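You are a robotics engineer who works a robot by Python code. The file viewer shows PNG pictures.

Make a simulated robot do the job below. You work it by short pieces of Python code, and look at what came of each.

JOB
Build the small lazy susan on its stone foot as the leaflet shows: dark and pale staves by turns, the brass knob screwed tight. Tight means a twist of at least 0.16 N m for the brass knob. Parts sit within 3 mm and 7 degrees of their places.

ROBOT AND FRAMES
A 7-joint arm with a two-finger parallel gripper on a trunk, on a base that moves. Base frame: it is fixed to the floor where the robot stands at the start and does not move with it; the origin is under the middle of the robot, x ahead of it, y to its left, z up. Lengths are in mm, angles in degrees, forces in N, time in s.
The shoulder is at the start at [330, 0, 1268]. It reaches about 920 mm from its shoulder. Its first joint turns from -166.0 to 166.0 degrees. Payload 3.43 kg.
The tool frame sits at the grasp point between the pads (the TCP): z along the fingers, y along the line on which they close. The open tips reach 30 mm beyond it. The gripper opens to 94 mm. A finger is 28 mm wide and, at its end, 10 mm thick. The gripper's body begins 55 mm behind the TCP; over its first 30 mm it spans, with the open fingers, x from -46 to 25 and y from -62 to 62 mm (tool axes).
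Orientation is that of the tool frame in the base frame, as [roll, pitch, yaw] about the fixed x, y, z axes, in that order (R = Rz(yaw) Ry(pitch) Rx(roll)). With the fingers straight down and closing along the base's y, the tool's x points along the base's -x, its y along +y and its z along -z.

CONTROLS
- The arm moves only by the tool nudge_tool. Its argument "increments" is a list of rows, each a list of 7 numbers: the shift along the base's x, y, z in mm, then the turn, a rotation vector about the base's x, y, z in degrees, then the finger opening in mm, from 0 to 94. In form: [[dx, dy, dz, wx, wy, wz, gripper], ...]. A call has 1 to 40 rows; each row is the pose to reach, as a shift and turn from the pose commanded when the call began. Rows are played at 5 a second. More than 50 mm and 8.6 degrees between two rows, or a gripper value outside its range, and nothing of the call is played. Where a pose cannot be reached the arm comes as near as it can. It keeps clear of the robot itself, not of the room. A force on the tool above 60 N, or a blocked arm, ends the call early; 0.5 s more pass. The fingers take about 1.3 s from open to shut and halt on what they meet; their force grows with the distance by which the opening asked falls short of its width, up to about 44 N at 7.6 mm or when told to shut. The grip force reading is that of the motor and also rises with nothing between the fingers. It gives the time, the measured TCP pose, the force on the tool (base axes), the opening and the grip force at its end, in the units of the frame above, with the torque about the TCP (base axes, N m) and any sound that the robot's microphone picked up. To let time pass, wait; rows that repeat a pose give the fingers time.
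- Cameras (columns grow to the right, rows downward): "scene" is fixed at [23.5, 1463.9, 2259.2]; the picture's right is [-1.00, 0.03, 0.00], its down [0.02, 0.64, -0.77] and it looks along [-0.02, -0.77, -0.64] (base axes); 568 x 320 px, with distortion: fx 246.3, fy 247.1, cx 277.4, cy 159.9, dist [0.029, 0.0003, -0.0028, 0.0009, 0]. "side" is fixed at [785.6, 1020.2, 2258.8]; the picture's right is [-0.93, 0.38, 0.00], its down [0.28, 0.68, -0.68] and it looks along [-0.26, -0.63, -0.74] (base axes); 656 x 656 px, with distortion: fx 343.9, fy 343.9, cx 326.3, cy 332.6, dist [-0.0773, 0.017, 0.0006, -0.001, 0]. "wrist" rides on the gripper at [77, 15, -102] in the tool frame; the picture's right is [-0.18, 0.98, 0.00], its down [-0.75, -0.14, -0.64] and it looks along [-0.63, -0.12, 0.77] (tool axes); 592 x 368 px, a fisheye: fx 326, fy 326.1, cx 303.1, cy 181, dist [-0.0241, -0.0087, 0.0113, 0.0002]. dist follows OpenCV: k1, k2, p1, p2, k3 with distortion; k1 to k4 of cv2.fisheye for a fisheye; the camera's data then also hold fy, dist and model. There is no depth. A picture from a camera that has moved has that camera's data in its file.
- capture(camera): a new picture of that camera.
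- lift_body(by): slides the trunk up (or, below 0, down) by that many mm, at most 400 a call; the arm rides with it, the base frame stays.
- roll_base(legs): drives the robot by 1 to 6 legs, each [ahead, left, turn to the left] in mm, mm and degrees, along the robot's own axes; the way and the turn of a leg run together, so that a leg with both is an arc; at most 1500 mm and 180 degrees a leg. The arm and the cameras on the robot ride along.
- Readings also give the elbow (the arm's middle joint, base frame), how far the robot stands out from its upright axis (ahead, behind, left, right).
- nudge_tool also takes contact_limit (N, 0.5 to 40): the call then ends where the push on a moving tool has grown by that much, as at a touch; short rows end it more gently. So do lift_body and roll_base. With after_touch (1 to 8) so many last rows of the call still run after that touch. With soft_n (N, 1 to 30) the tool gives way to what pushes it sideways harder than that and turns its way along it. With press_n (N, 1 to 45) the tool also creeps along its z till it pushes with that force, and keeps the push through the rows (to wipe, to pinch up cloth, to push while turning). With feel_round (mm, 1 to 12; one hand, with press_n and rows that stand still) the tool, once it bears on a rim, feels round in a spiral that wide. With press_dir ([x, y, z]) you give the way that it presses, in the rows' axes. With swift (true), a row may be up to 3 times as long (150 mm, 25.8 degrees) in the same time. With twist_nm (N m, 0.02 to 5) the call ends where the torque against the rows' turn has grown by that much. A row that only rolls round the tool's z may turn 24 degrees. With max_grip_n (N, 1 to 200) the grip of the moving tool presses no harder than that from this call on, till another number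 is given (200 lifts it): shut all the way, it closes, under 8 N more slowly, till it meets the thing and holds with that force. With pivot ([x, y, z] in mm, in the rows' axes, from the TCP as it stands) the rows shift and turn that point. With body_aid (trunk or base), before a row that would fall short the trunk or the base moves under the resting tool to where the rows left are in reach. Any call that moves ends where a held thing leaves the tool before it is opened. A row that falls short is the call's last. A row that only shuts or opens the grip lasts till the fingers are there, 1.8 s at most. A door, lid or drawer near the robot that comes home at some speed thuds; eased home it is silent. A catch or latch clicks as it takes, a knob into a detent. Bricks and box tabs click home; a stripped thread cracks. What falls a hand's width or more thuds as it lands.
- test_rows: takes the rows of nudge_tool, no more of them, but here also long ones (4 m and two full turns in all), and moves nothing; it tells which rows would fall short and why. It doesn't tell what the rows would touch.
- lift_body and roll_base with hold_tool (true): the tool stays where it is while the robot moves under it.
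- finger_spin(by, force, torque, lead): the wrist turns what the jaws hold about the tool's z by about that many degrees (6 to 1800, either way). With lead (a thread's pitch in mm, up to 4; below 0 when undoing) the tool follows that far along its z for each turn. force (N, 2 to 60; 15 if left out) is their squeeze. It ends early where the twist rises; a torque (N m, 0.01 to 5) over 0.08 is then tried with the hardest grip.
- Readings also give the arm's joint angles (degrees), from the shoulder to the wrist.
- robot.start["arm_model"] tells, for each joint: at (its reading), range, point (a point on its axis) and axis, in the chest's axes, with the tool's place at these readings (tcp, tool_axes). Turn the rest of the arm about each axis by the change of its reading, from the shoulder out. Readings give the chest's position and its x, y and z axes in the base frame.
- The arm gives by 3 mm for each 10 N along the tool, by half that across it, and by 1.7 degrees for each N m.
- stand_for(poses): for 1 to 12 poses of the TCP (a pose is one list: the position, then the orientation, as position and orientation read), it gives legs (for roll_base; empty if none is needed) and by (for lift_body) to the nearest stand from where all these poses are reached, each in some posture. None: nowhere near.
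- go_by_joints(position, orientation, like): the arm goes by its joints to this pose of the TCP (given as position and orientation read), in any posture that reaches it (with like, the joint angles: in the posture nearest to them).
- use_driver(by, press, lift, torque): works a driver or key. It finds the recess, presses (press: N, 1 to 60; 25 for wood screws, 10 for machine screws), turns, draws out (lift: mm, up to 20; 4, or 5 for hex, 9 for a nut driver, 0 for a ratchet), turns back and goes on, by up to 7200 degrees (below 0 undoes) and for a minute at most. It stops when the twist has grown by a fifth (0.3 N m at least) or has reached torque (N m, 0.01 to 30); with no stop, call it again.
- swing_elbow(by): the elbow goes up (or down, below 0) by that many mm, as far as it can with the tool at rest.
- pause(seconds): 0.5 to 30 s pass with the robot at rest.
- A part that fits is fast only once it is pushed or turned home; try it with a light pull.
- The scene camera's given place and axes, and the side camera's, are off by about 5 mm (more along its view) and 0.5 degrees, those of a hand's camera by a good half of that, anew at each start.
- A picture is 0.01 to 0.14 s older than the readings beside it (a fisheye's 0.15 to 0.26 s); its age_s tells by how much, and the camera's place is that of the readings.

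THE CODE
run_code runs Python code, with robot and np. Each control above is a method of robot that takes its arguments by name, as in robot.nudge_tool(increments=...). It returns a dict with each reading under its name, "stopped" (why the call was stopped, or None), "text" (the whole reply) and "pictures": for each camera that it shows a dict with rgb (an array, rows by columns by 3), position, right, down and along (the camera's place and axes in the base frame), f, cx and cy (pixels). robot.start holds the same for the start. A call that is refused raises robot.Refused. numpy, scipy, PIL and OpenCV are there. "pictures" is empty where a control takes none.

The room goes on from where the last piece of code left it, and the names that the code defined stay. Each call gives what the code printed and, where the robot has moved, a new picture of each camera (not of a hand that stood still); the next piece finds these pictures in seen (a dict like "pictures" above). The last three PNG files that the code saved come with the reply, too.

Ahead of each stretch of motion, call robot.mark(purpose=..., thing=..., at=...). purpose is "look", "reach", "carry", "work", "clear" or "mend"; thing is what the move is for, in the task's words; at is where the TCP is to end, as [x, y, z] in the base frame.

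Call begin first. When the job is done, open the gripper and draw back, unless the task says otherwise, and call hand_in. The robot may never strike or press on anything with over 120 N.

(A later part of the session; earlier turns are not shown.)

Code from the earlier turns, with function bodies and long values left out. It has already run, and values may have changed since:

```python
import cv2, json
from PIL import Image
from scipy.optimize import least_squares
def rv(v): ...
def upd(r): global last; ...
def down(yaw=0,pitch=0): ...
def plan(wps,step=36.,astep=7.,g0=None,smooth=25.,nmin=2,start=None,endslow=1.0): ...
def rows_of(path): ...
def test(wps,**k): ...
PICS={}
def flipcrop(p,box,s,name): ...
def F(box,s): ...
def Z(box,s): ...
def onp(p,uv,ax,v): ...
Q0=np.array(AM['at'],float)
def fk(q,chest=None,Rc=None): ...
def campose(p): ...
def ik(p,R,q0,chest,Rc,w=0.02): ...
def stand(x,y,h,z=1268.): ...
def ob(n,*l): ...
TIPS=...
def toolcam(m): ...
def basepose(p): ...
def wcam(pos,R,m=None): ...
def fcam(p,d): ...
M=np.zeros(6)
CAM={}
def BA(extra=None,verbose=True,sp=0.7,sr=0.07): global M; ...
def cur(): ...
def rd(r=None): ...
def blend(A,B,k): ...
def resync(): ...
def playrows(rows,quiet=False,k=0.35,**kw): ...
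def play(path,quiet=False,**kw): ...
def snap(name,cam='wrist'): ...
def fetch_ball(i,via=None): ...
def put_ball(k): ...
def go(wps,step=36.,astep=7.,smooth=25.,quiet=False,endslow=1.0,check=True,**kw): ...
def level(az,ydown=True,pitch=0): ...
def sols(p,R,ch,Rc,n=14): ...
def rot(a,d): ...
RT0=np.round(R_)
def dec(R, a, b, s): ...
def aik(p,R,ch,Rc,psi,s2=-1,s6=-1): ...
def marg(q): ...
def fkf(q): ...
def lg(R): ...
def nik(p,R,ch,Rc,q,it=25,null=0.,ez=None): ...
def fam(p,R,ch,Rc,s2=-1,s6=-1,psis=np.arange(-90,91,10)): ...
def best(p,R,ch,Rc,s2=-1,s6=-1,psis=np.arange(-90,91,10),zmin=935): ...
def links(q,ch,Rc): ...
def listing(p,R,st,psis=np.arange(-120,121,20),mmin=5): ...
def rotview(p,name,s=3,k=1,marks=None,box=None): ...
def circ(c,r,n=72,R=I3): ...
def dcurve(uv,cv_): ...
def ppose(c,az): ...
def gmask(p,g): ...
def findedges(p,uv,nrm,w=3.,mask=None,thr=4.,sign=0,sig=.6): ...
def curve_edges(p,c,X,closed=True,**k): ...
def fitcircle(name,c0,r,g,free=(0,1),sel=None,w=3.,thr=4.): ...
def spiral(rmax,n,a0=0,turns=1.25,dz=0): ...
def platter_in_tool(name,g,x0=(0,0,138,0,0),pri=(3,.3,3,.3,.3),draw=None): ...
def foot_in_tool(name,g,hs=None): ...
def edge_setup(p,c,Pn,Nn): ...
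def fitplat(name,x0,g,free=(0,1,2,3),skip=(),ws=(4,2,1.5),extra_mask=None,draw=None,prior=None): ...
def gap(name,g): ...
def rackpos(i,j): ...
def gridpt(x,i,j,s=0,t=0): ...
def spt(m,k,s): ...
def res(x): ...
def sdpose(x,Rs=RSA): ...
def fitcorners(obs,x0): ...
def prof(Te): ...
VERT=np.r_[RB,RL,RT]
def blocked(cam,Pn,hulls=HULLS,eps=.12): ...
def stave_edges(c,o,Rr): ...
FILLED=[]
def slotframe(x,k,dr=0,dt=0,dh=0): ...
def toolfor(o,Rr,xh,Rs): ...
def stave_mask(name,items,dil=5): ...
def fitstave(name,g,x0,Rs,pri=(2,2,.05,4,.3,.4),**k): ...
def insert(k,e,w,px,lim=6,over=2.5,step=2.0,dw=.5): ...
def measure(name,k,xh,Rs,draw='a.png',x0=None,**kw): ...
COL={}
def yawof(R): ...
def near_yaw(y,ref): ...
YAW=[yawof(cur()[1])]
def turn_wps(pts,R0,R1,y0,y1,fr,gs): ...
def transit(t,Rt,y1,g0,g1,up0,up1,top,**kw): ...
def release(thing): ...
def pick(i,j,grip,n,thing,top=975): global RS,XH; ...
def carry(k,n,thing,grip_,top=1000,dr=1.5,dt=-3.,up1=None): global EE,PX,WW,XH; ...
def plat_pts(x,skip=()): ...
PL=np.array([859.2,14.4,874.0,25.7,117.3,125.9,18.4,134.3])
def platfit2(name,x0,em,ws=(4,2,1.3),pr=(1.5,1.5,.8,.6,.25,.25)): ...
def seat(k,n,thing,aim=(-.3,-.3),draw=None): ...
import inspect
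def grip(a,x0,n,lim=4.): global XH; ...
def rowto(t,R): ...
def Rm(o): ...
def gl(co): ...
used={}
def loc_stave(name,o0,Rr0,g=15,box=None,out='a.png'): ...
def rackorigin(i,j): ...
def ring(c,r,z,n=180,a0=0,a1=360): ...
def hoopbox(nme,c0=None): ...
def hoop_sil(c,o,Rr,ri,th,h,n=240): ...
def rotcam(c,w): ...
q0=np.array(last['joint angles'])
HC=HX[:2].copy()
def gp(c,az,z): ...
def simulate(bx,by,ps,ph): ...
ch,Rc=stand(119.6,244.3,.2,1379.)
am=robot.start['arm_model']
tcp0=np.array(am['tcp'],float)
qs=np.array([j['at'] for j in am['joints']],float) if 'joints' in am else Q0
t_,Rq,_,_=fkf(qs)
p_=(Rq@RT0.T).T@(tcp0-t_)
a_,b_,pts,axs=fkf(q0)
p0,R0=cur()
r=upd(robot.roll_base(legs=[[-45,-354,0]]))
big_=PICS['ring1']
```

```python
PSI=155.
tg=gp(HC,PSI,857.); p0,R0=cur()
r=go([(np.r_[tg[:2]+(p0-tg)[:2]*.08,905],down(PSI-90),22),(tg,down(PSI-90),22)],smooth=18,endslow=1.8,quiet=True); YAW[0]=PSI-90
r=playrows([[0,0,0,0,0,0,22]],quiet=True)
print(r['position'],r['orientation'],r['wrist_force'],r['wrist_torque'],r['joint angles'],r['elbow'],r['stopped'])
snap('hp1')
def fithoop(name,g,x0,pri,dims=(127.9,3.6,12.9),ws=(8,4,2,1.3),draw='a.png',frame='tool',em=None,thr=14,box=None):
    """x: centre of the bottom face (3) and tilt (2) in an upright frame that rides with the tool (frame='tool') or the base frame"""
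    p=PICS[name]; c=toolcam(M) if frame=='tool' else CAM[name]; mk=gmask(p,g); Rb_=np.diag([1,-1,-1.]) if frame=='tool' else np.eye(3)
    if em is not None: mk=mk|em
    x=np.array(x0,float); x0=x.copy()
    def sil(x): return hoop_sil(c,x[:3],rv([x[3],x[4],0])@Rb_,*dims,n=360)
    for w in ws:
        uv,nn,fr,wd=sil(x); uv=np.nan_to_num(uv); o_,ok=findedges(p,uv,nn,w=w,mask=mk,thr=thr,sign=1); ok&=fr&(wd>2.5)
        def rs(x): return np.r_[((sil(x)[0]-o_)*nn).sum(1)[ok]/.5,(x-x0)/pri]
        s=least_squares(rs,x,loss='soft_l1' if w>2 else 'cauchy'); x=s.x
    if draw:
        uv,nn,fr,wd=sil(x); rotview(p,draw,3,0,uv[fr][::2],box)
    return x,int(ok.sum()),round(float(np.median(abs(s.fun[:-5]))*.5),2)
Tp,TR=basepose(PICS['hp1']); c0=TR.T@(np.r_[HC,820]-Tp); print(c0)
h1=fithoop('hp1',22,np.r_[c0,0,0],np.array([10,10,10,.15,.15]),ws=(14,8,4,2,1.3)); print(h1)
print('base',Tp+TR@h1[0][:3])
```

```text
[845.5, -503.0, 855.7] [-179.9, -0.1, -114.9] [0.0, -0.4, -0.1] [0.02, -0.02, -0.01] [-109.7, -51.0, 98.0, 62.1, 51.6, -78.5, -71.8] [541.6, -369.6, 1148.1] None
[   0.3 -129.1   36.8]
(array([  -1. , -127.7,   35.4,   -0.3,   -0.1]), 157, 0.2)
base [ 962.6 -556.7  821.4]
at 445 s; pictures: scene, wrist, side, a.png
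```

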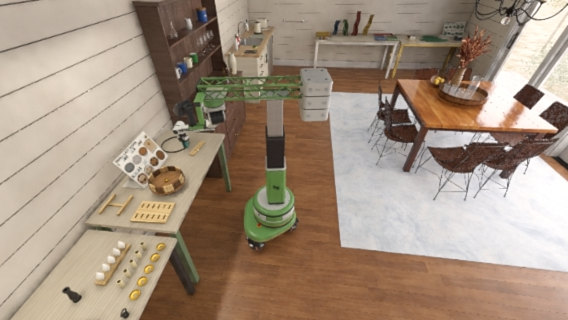

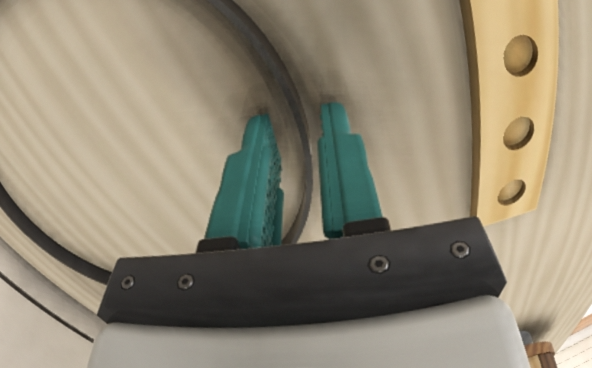

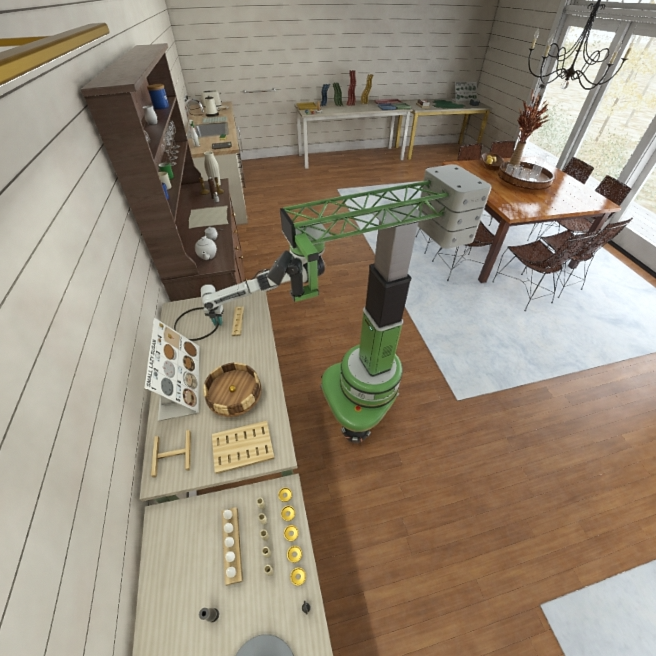

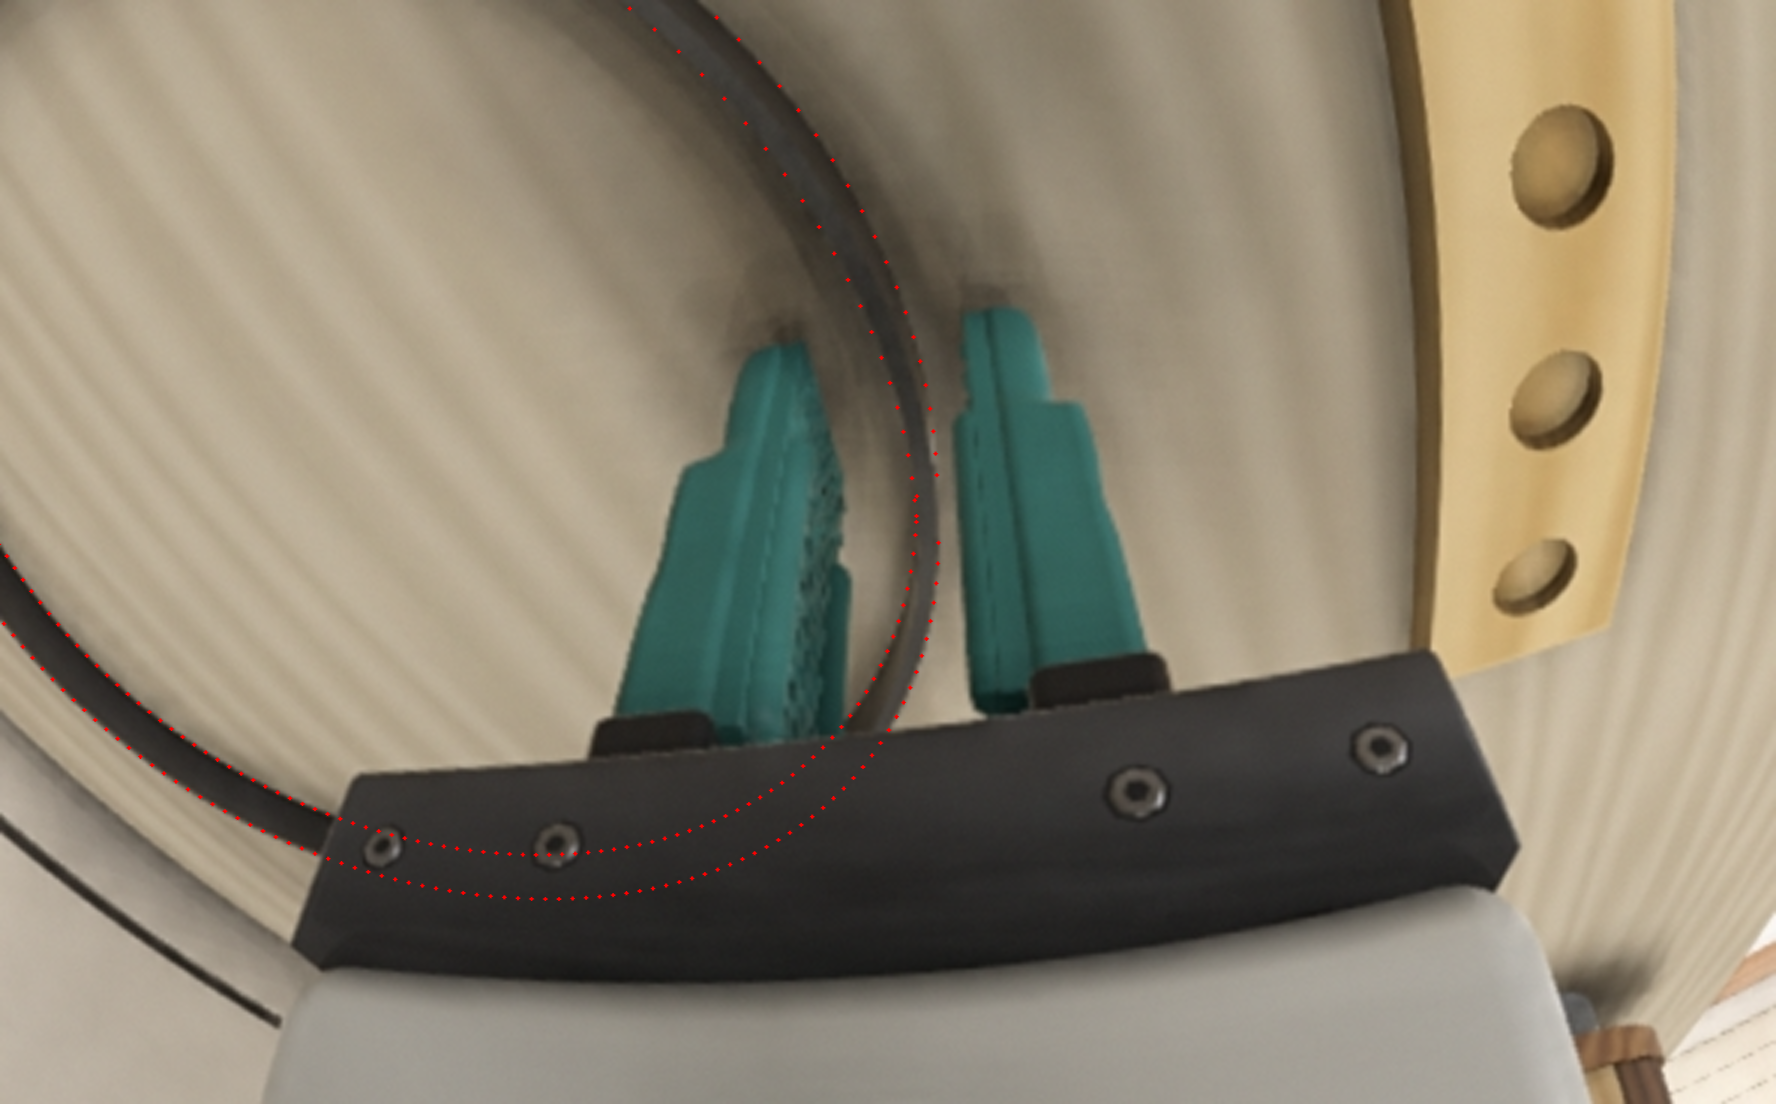

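```python
d=TR@np.array([-.8,2.2,0])+[0,0,-4.0]
r=playrows([[*(d*.6),0,0,0,16],[*d,0,0,0,10],[*d,0,0,0,0]],quiet=True,max_grip_n=200)
print(r['position'],r['wrist_force'],r['wrist_torque'],r['grip_width'],r['grasp_force'],r['stopped'])
snap('hp2'); h2=fithoop('hp2',3,np.r_[0,-130,31.3,0,0],np.array([5,5,5,.3,.3]),ws=(5,3,1.5),draw='b.png'); print(h2)
if 0.5<r['grip_width']<6 and not r['stopped']:
    robot.mark(purpose='carry',thing='hoop',at=gp(PL[:2],175.6,956).tolist())
    r=playrows([[0,0,2,0,0,0,0],[0,0,7,0,0,0,0],[-1,0,15,0,0,0,0],[-3,1,25,0,0,0,0],[-6,2,34,0,0,0,0],[-8,3,39,0,0,0,0],[-8,3,40,0,0,0,0],[-8,3,40,0,0,0,0],[-8,3,40,0,0,0,0]],quiet=True)
    print(r['text']); snap('hp3')
```

```text
[845.0, -501.2, 855.3] [-1.0, 1.6, 1.4] [0.0, 0.01, 0.14] 3.5 43.8 None
(array([  -1.8, -129.4,   31.8,   -0.3,    0.1]), 123, 0.24)
t: 449.0
position: [836.7, -499.8, 893.3]
orientation: [179.9, -0.2, -115.0]
wrist_force: [0.6, 1.0, -3.3]
mean force: [0.02, 0.0, -2.67]
wrist_torque: [0.13, 0.35, -0.05]
grip_width: 3.2
grasp_force: 44.1
joint angles: [-104.9, -50.9, 98.8, 72.0, 50.2, -85.4, -69.3]
elbow: [522.3, -382.4, 1148.3]
joints allow a turn about the tool's z of: [260.0, -110.0]
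trunk travel left (down, up): [-574.0, 36.0]
robot x, y, heading: [77.5, -106.9, -0.0]
stands out: [812.0, 450.0, 324.0, 482.0]
chest position: [407.4, -110.3, 1379.4]
chest axes: [[1.0, 0.0044, -0.0003], [-0.0044, 1.0, 0.0001], [0.0003, -0.0001, 1.0]]
at 449 s; pictures: scene, wrist, side, b.png
```

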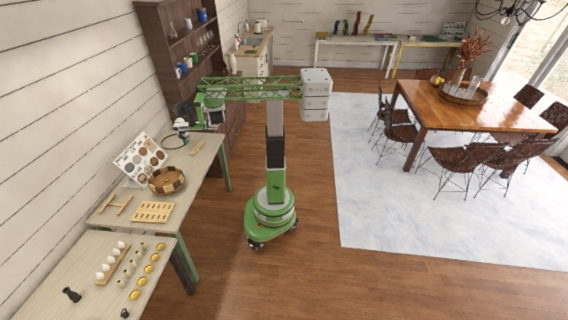

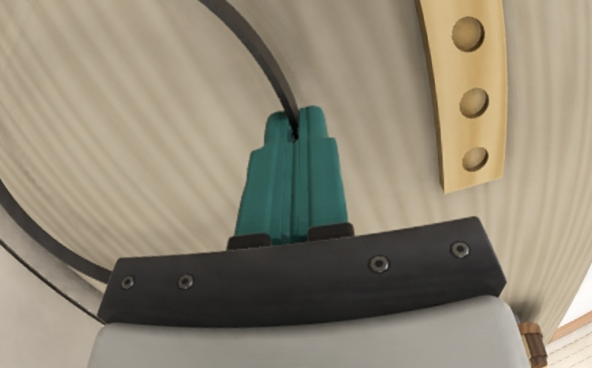

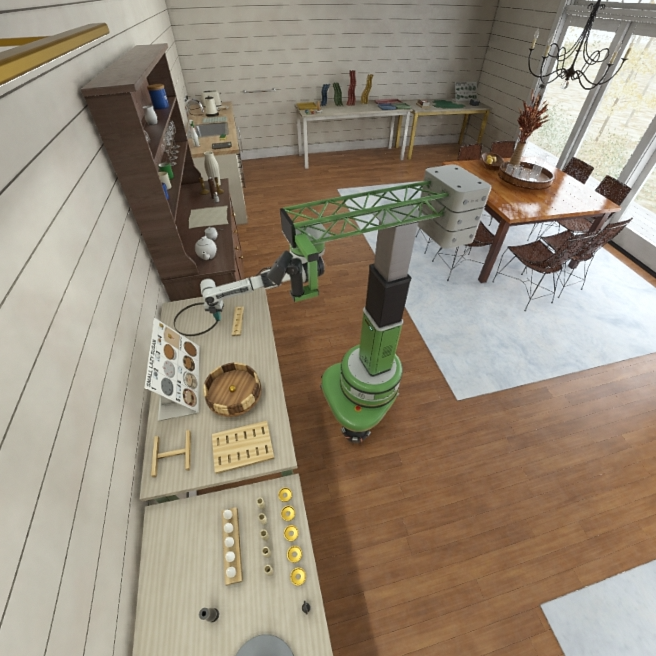

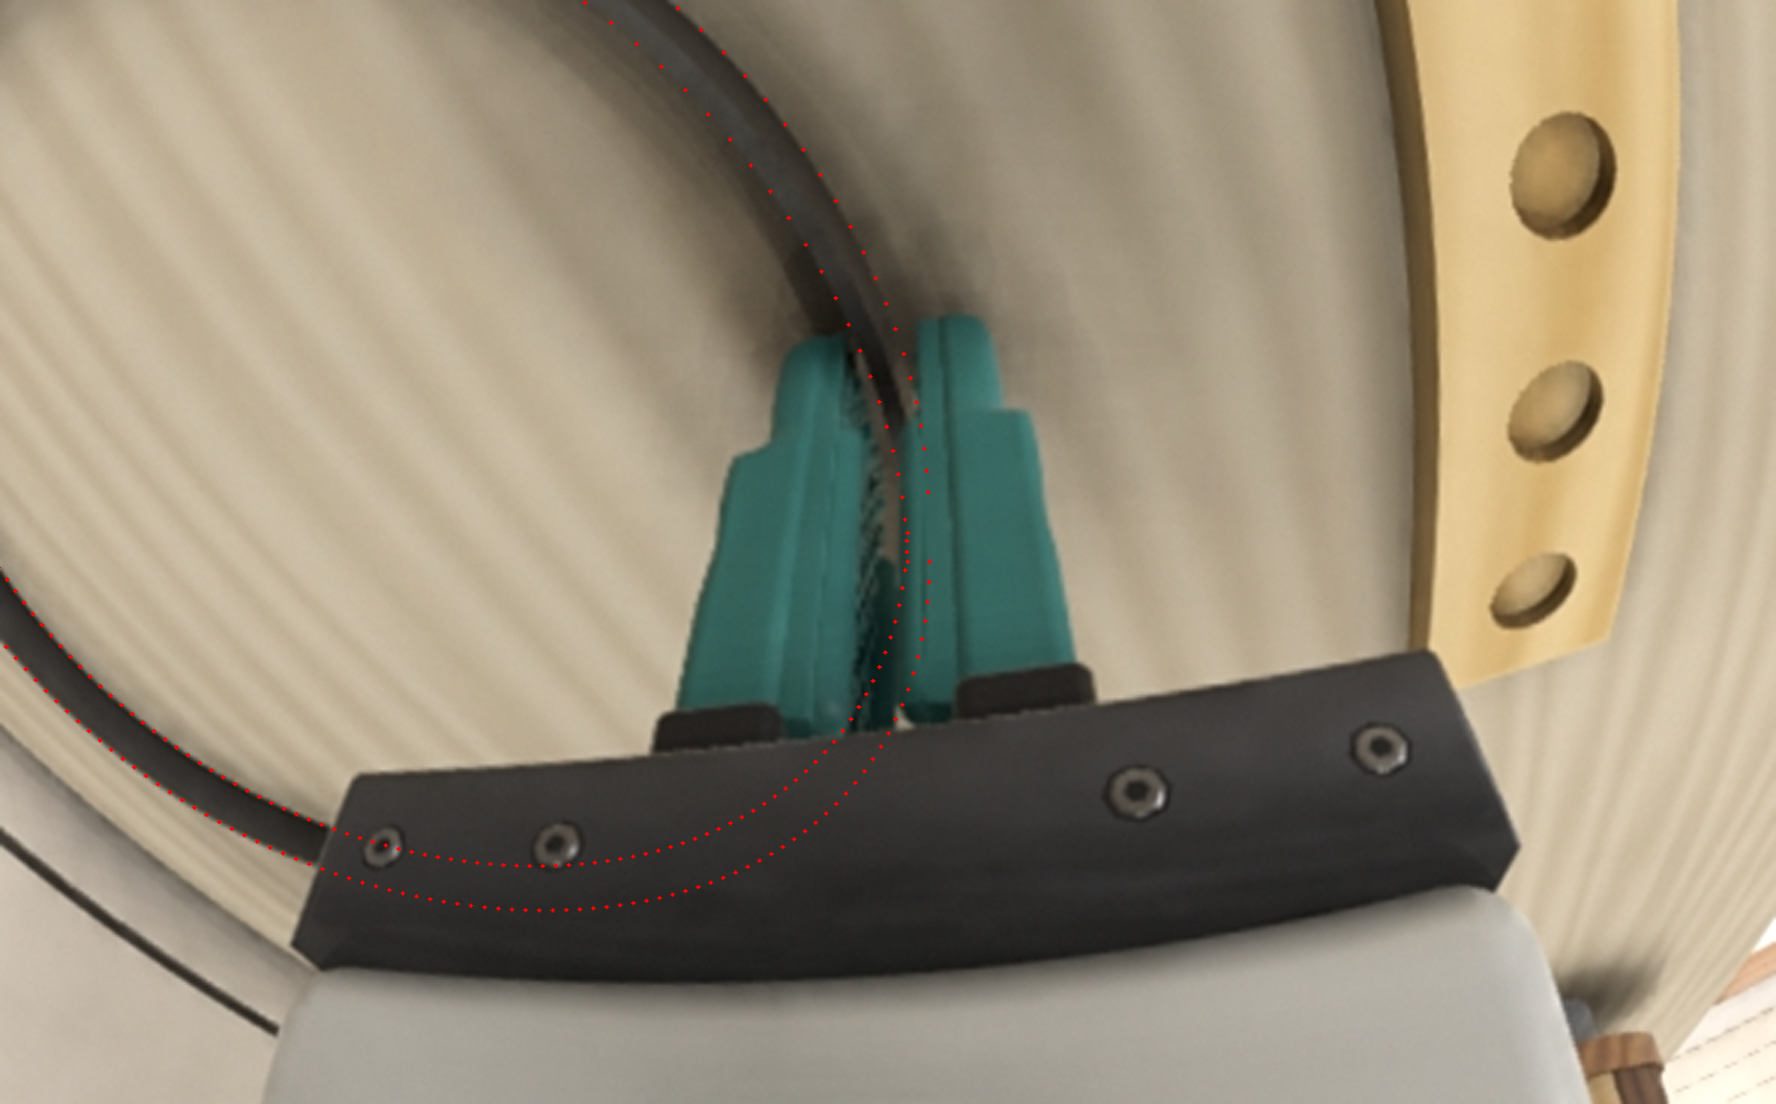

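```python
h3=fithoop('hp3',3,np.r_[-1,-129.8,34,-1,0],np.array([5,2,8,4,2]),ws=(10,6,3,1.5,1.2),draw='a.png'); print(np.round(h3[0],2).tolist(),h3[1:])
def gripbottom(x): return x[:3]+rv([x[3],x[4],0])@np.array([0,129.7,0])
print(gripbottom(h3[0]),gripbottom(h2[0]),gripbottom(h1[0]))
print(np.round(VERT,1).tolist() if np.size(VERT)<200 else np.shape(VERT)); print(TIPS)
```

```text
[-1.34, -129.81, 36.62, -1.21, -0.28] (163, 0.18)
[-1.3 -0.1 33.9] [-1.8  0.3 31.2] [-1.   2.  34.7]
[[0.0, -30.1, 0.0], [10.8, -33.0, 0.0], [14.0, -16.6, 0.0], [15.1, 0.0, 0.0], [14.0, 16.6, 0.0], [10.8, 33.0, 0.0], [0.0, 30.1, 0.0], [0.0, -30.1, 37.7], [10.8, -33.0, 37.7], [14.0, -16.6, 37.7], [15.1, 0.0, 37.7], [14.0, 16.6, 37.7], [10.8, 33.0, 37.7], [0.0, 30.1, 37.7], [0.0, -30.1, 51.1], [5.3, -31.5, 51.1], [8.3, -15.9, 51.1], [9.3, 0.0, 51.1], [8.3, 15.9, 51.1], [5.3, 31.5, 51.1], [0.0, 30.1, 51.1]]
[((197.625, 129.125), 1, -46.95), ((215.625, 171.625), -1, -46.95), ((398.875, 94.625), 1, 46.95), ((399.625, 143.375), -1, 46.95), ((255.66666666666669, 116.66666666666667), 1, -16.85), ((269.3333333333333, 163.0), -1, -16.85), ((332.8888888888889, 103.11111111111111), 1, 16.85)]
at 449 s; pictures: a.png
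```

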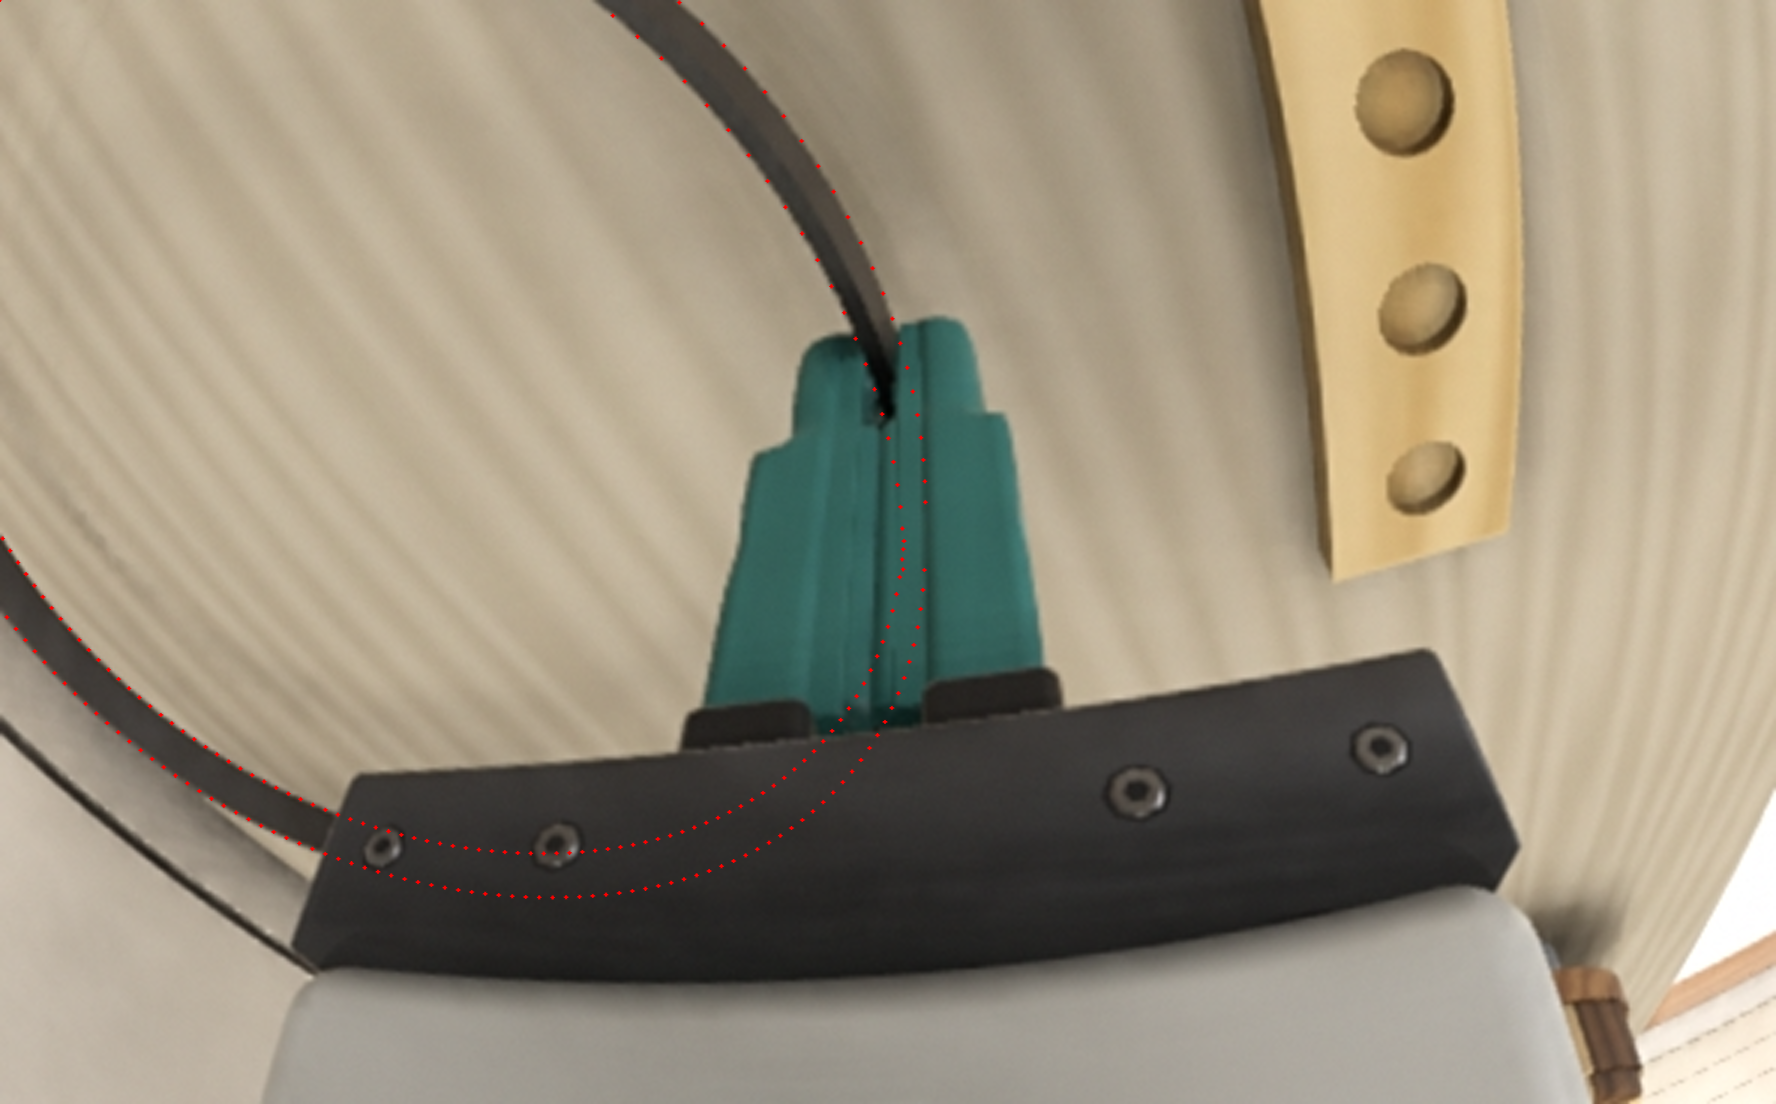

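```python
for dims in [(128.2,3.0,12.9),(128.2,3.0,13.4),(128.0,3.2,13.0)]:
    print(dims)
    for nme,g_,xx in [('hp1',22,h1[0]),('hp2',8,h2[0]),('hp3',3,h3[0])]:
        h=fithoop(nme,g_,xx,np.array([5,5,8,4,2]),dims=dims,ws=(3,1.5,1.2),draw=None,thr=8); print('  ',nme,np.round(h[0],2).tolist(),h[1:],np.round(gripbottom(h[0]),2).tolist())
snap('hp4')
A_=PICS['hp2']['rgb'].astype(float); B_=PICS['hp3']['rgb'].astype(float); C_=PICS['hp4']['rgb'].astype(float)
ov=np.stack([A_[...,0],B_[...,0],C_[...,0]],-1).astype(np.uint8)
Image.fromarray(cv2.resize(ov[:300,:400],None,fx=4,fy=4,interpolation=cv2.INTER_CUBIC)).save('a.png')
rotview(PICS['hp4'],'b.png',10,0,None,(240,60,350,170))
```

```text
(128.2, 3.0, 12.9)
   hp1 [-0.86, -127.41, 35.51, -0.21, -0.04] (184, 0.32) [-0.86, 2.29, 35.03]
   hp2 [0.25, -128.26, 28.42, -1.47, 0.36] (131, 0.22) [0.24, 1.4, 25.09]
   hp3 [0.29, -128.48, 33.21, -2.36, 0.08] (165, 0.18) [0.29, 1.11, 27.87]
(128.2, 3.0, 13.4)
   hp1 [-1.3, -127.48, 36.15, -0.07, -0.07] (184, 0.16) [-1.3, 2.22, 35.98]
   hp2 [-0.72, -129.36, 31.43, -0.53, 0.0] (134, 0.07) [-0.72, 0.34, 30.23]
   hp3 [-0.21, -128.89, 34.5, -1.97, 0.03] (166, 0.07) [-0.21, 0.73, 30.05]
(128.0, 3.2, 13.0)
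   hp1 [-1.16, -127.4, 35.75, -0.13, -0.08] (183, 0.23) [-1.16, 2.3, 35.46]
   hp2 [-0.65, -128.73, 30.08, -0.87, 0.21] (133, 0.19) [-0.65, 0.95, 28.1]
   hp3 [-0.34, -128.91, 34.57, -1.87, -0.06] (166, 0.17) [-0.34, 0.72, 30.33]
at 449 s; pictures: a.png, b.png
```

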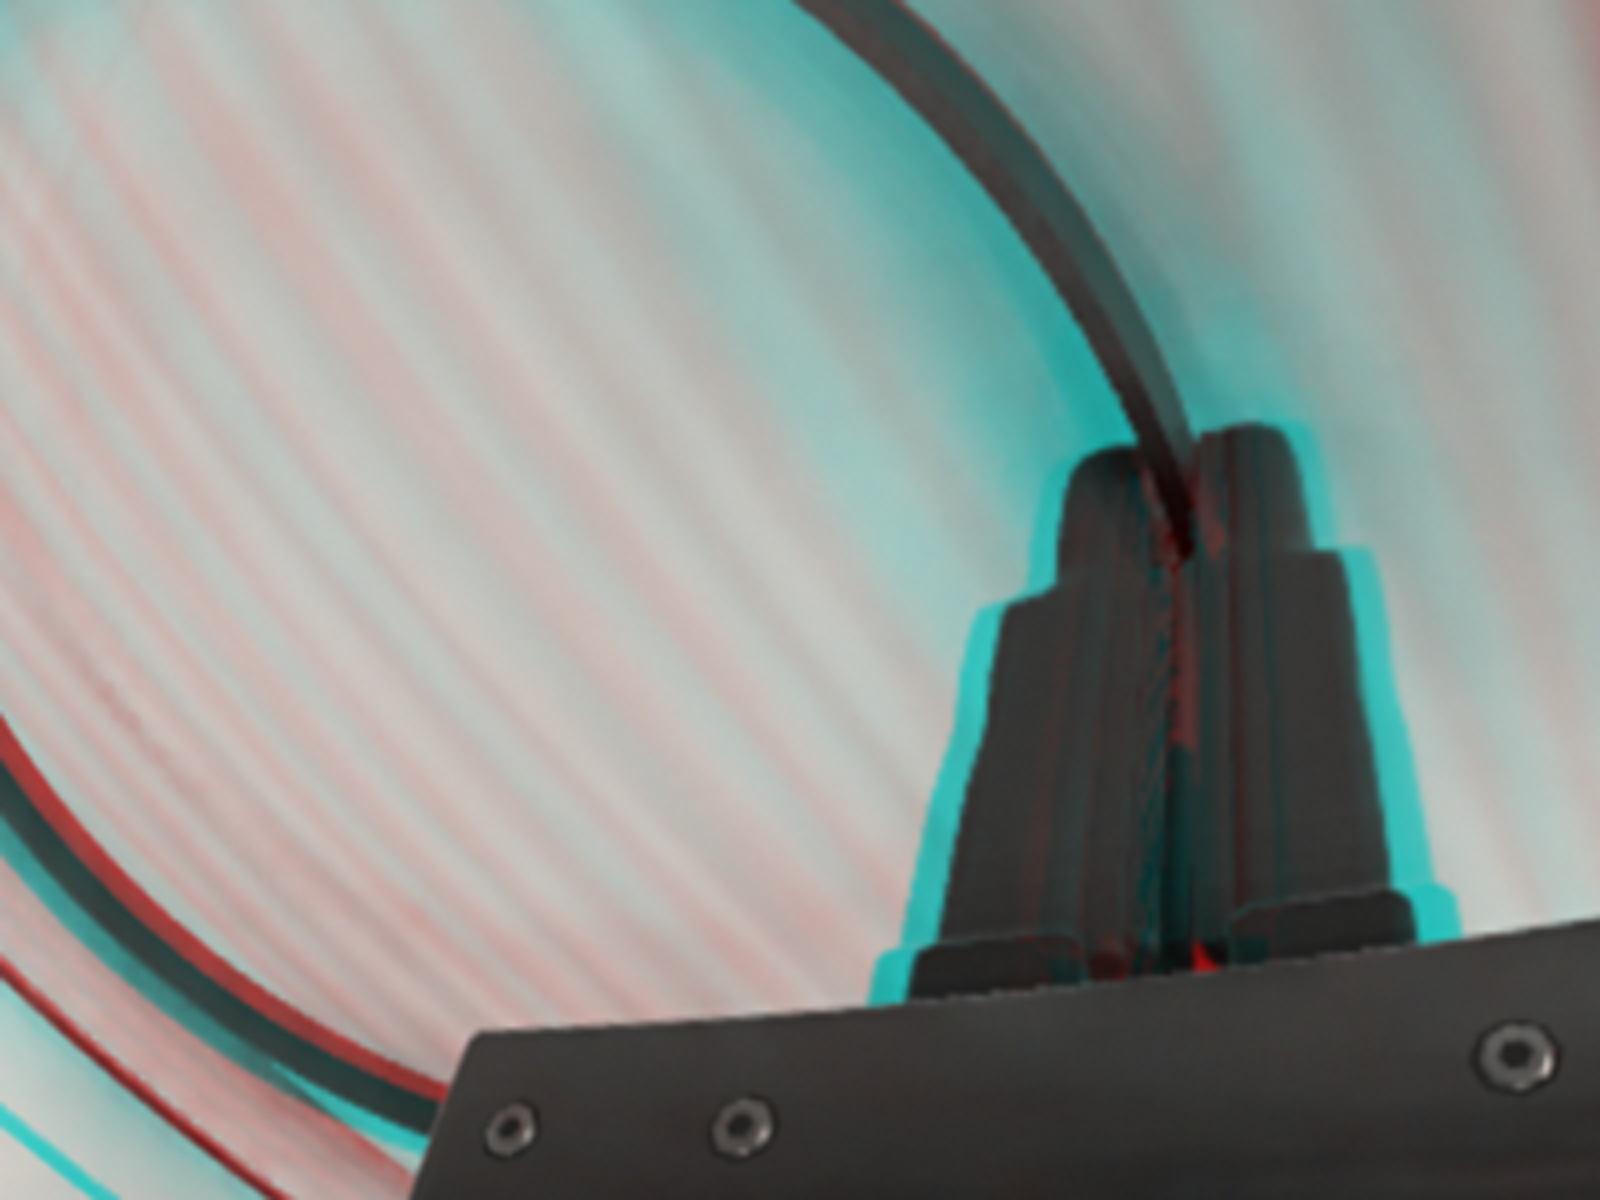

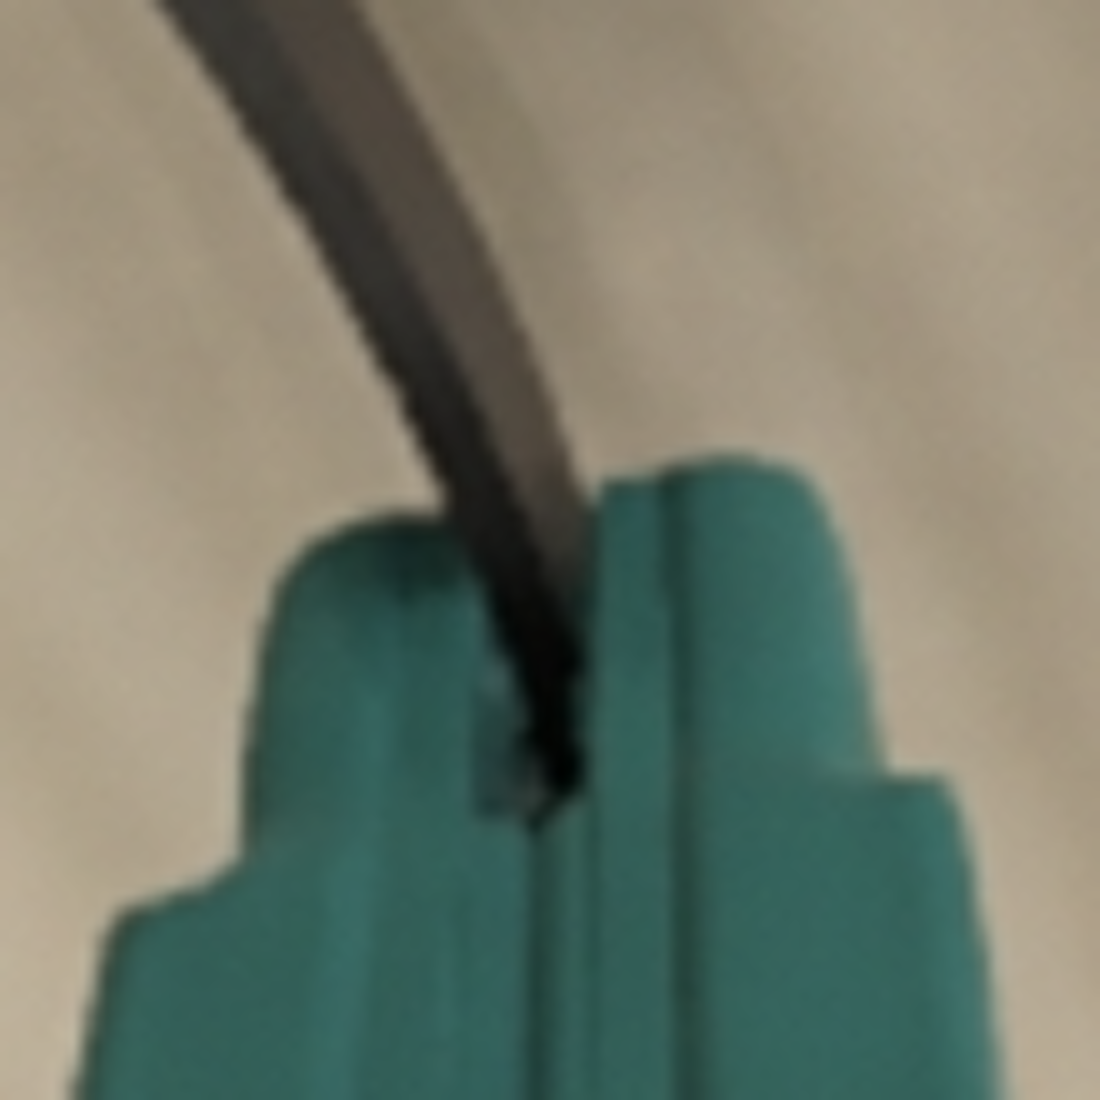

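```python
HD=(128.2,3.0,13.4)
XHP=np.array([-.7,-129.5,35.1,-1.6,0.])
def tool_for_hoop(cen,R): return np.array(cen,float)-R@XHP[:3]
PHI=175.6; p0,R0=cur(); Rt=down(PHI-90); R65=down(65)
wps=[(tool_for_hoop([880,-500,925],down(69)),down(69),0),(tool_for_hoop([848,-380,950],down(74)),down(74),0),(tool_for_hoop([850,-150,952],down(82)),down(82),0),(tool_for_hoop([PL[0],PL[1]-12,948],Rt),Rt,0),(tool_for_hoop([PL[0],PL[1],939.5],Rt),Rt,0)]
path=plan(wps,step=27,astep=5,smooth=30,endslow=2.2)
cs=np.array([pp+RR@XHP[:3] for pp,RR,_ in path]); print(len(path)); print(np.round(cs[::2]).tolist())
L0=np.array([977,-373,822.]);L1=np.array([1125,-400,1077.])
print('leaflet edge clearance',min(np.linalg.norm((L0+(L1-L0)*(c_[2]-8-822)/255-c_)[:2])-131.2 for c_ in cs))
tx=robot.test_rows(increments=rows_of(path))['text']; print(tx)
if 'every row is in reach' in tx:
    r=play(path+[path[-1]]*3,quiet=True); YAW[0]=PHI-90; print(r['text']); snap('hp5'); rotview(PICS['hp5'],'a.png',3,0)
```

```text
26
[[950.0, -550.0, 862.0], [918.0, -527.0, 891.0], [884.0, -499.0, 921.0], [866.0, -448.0, 936.0], [852.0, -393.0, 947.0], [849.0, -336.0, 950.0], [849.0, -277.0, 951.0], [850.0, -219.0, 951.0], [850.0, -161.0, 952.0], [853.0, -104.0, 951.0], [856.0, -47.0, 949.0], [859.0, -6.0, 947.0], [859.0, 13.0, 940.0]]
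leaflet edge clearance 43.976092229716215
every row is in reach
t: 454.9
position: [728.6, 23.7, 974.4]
orientation: [179.9, 0.2, -94.4]
wrist_force: [0.1, -0.6, -3.4]
mean force: [0.31, 0.13, -2.75]
wrist_torque: [0.04, 0.33, -0.03]
grip_width: 3.2
grasp_force: 44.3
joint angles: [-130.0, -48.9, 69.1, 132.4, 46.6, -103.9, -0.7]
elbow: [609.6, -296.3, 1124.3]
joints allow a turn about the tool's z of: [180.0, -180.0]
trunk travel left (down, up): [-574.0, 36.0]
robot x, y, heading: [77.5, -106.8, -0.0]
stands out: [703.0, 450.0, 324.0, 327.0]
chest position: [406.8, -109.7, 1377.7]
chest axes: [[1.0, 0.0044, -0.0002], [-0.0044, 1.0, 0.0], [0.0002, 0.0, 1.0]]
at 455 s; pictures: scene, wrist, side, a.png
```

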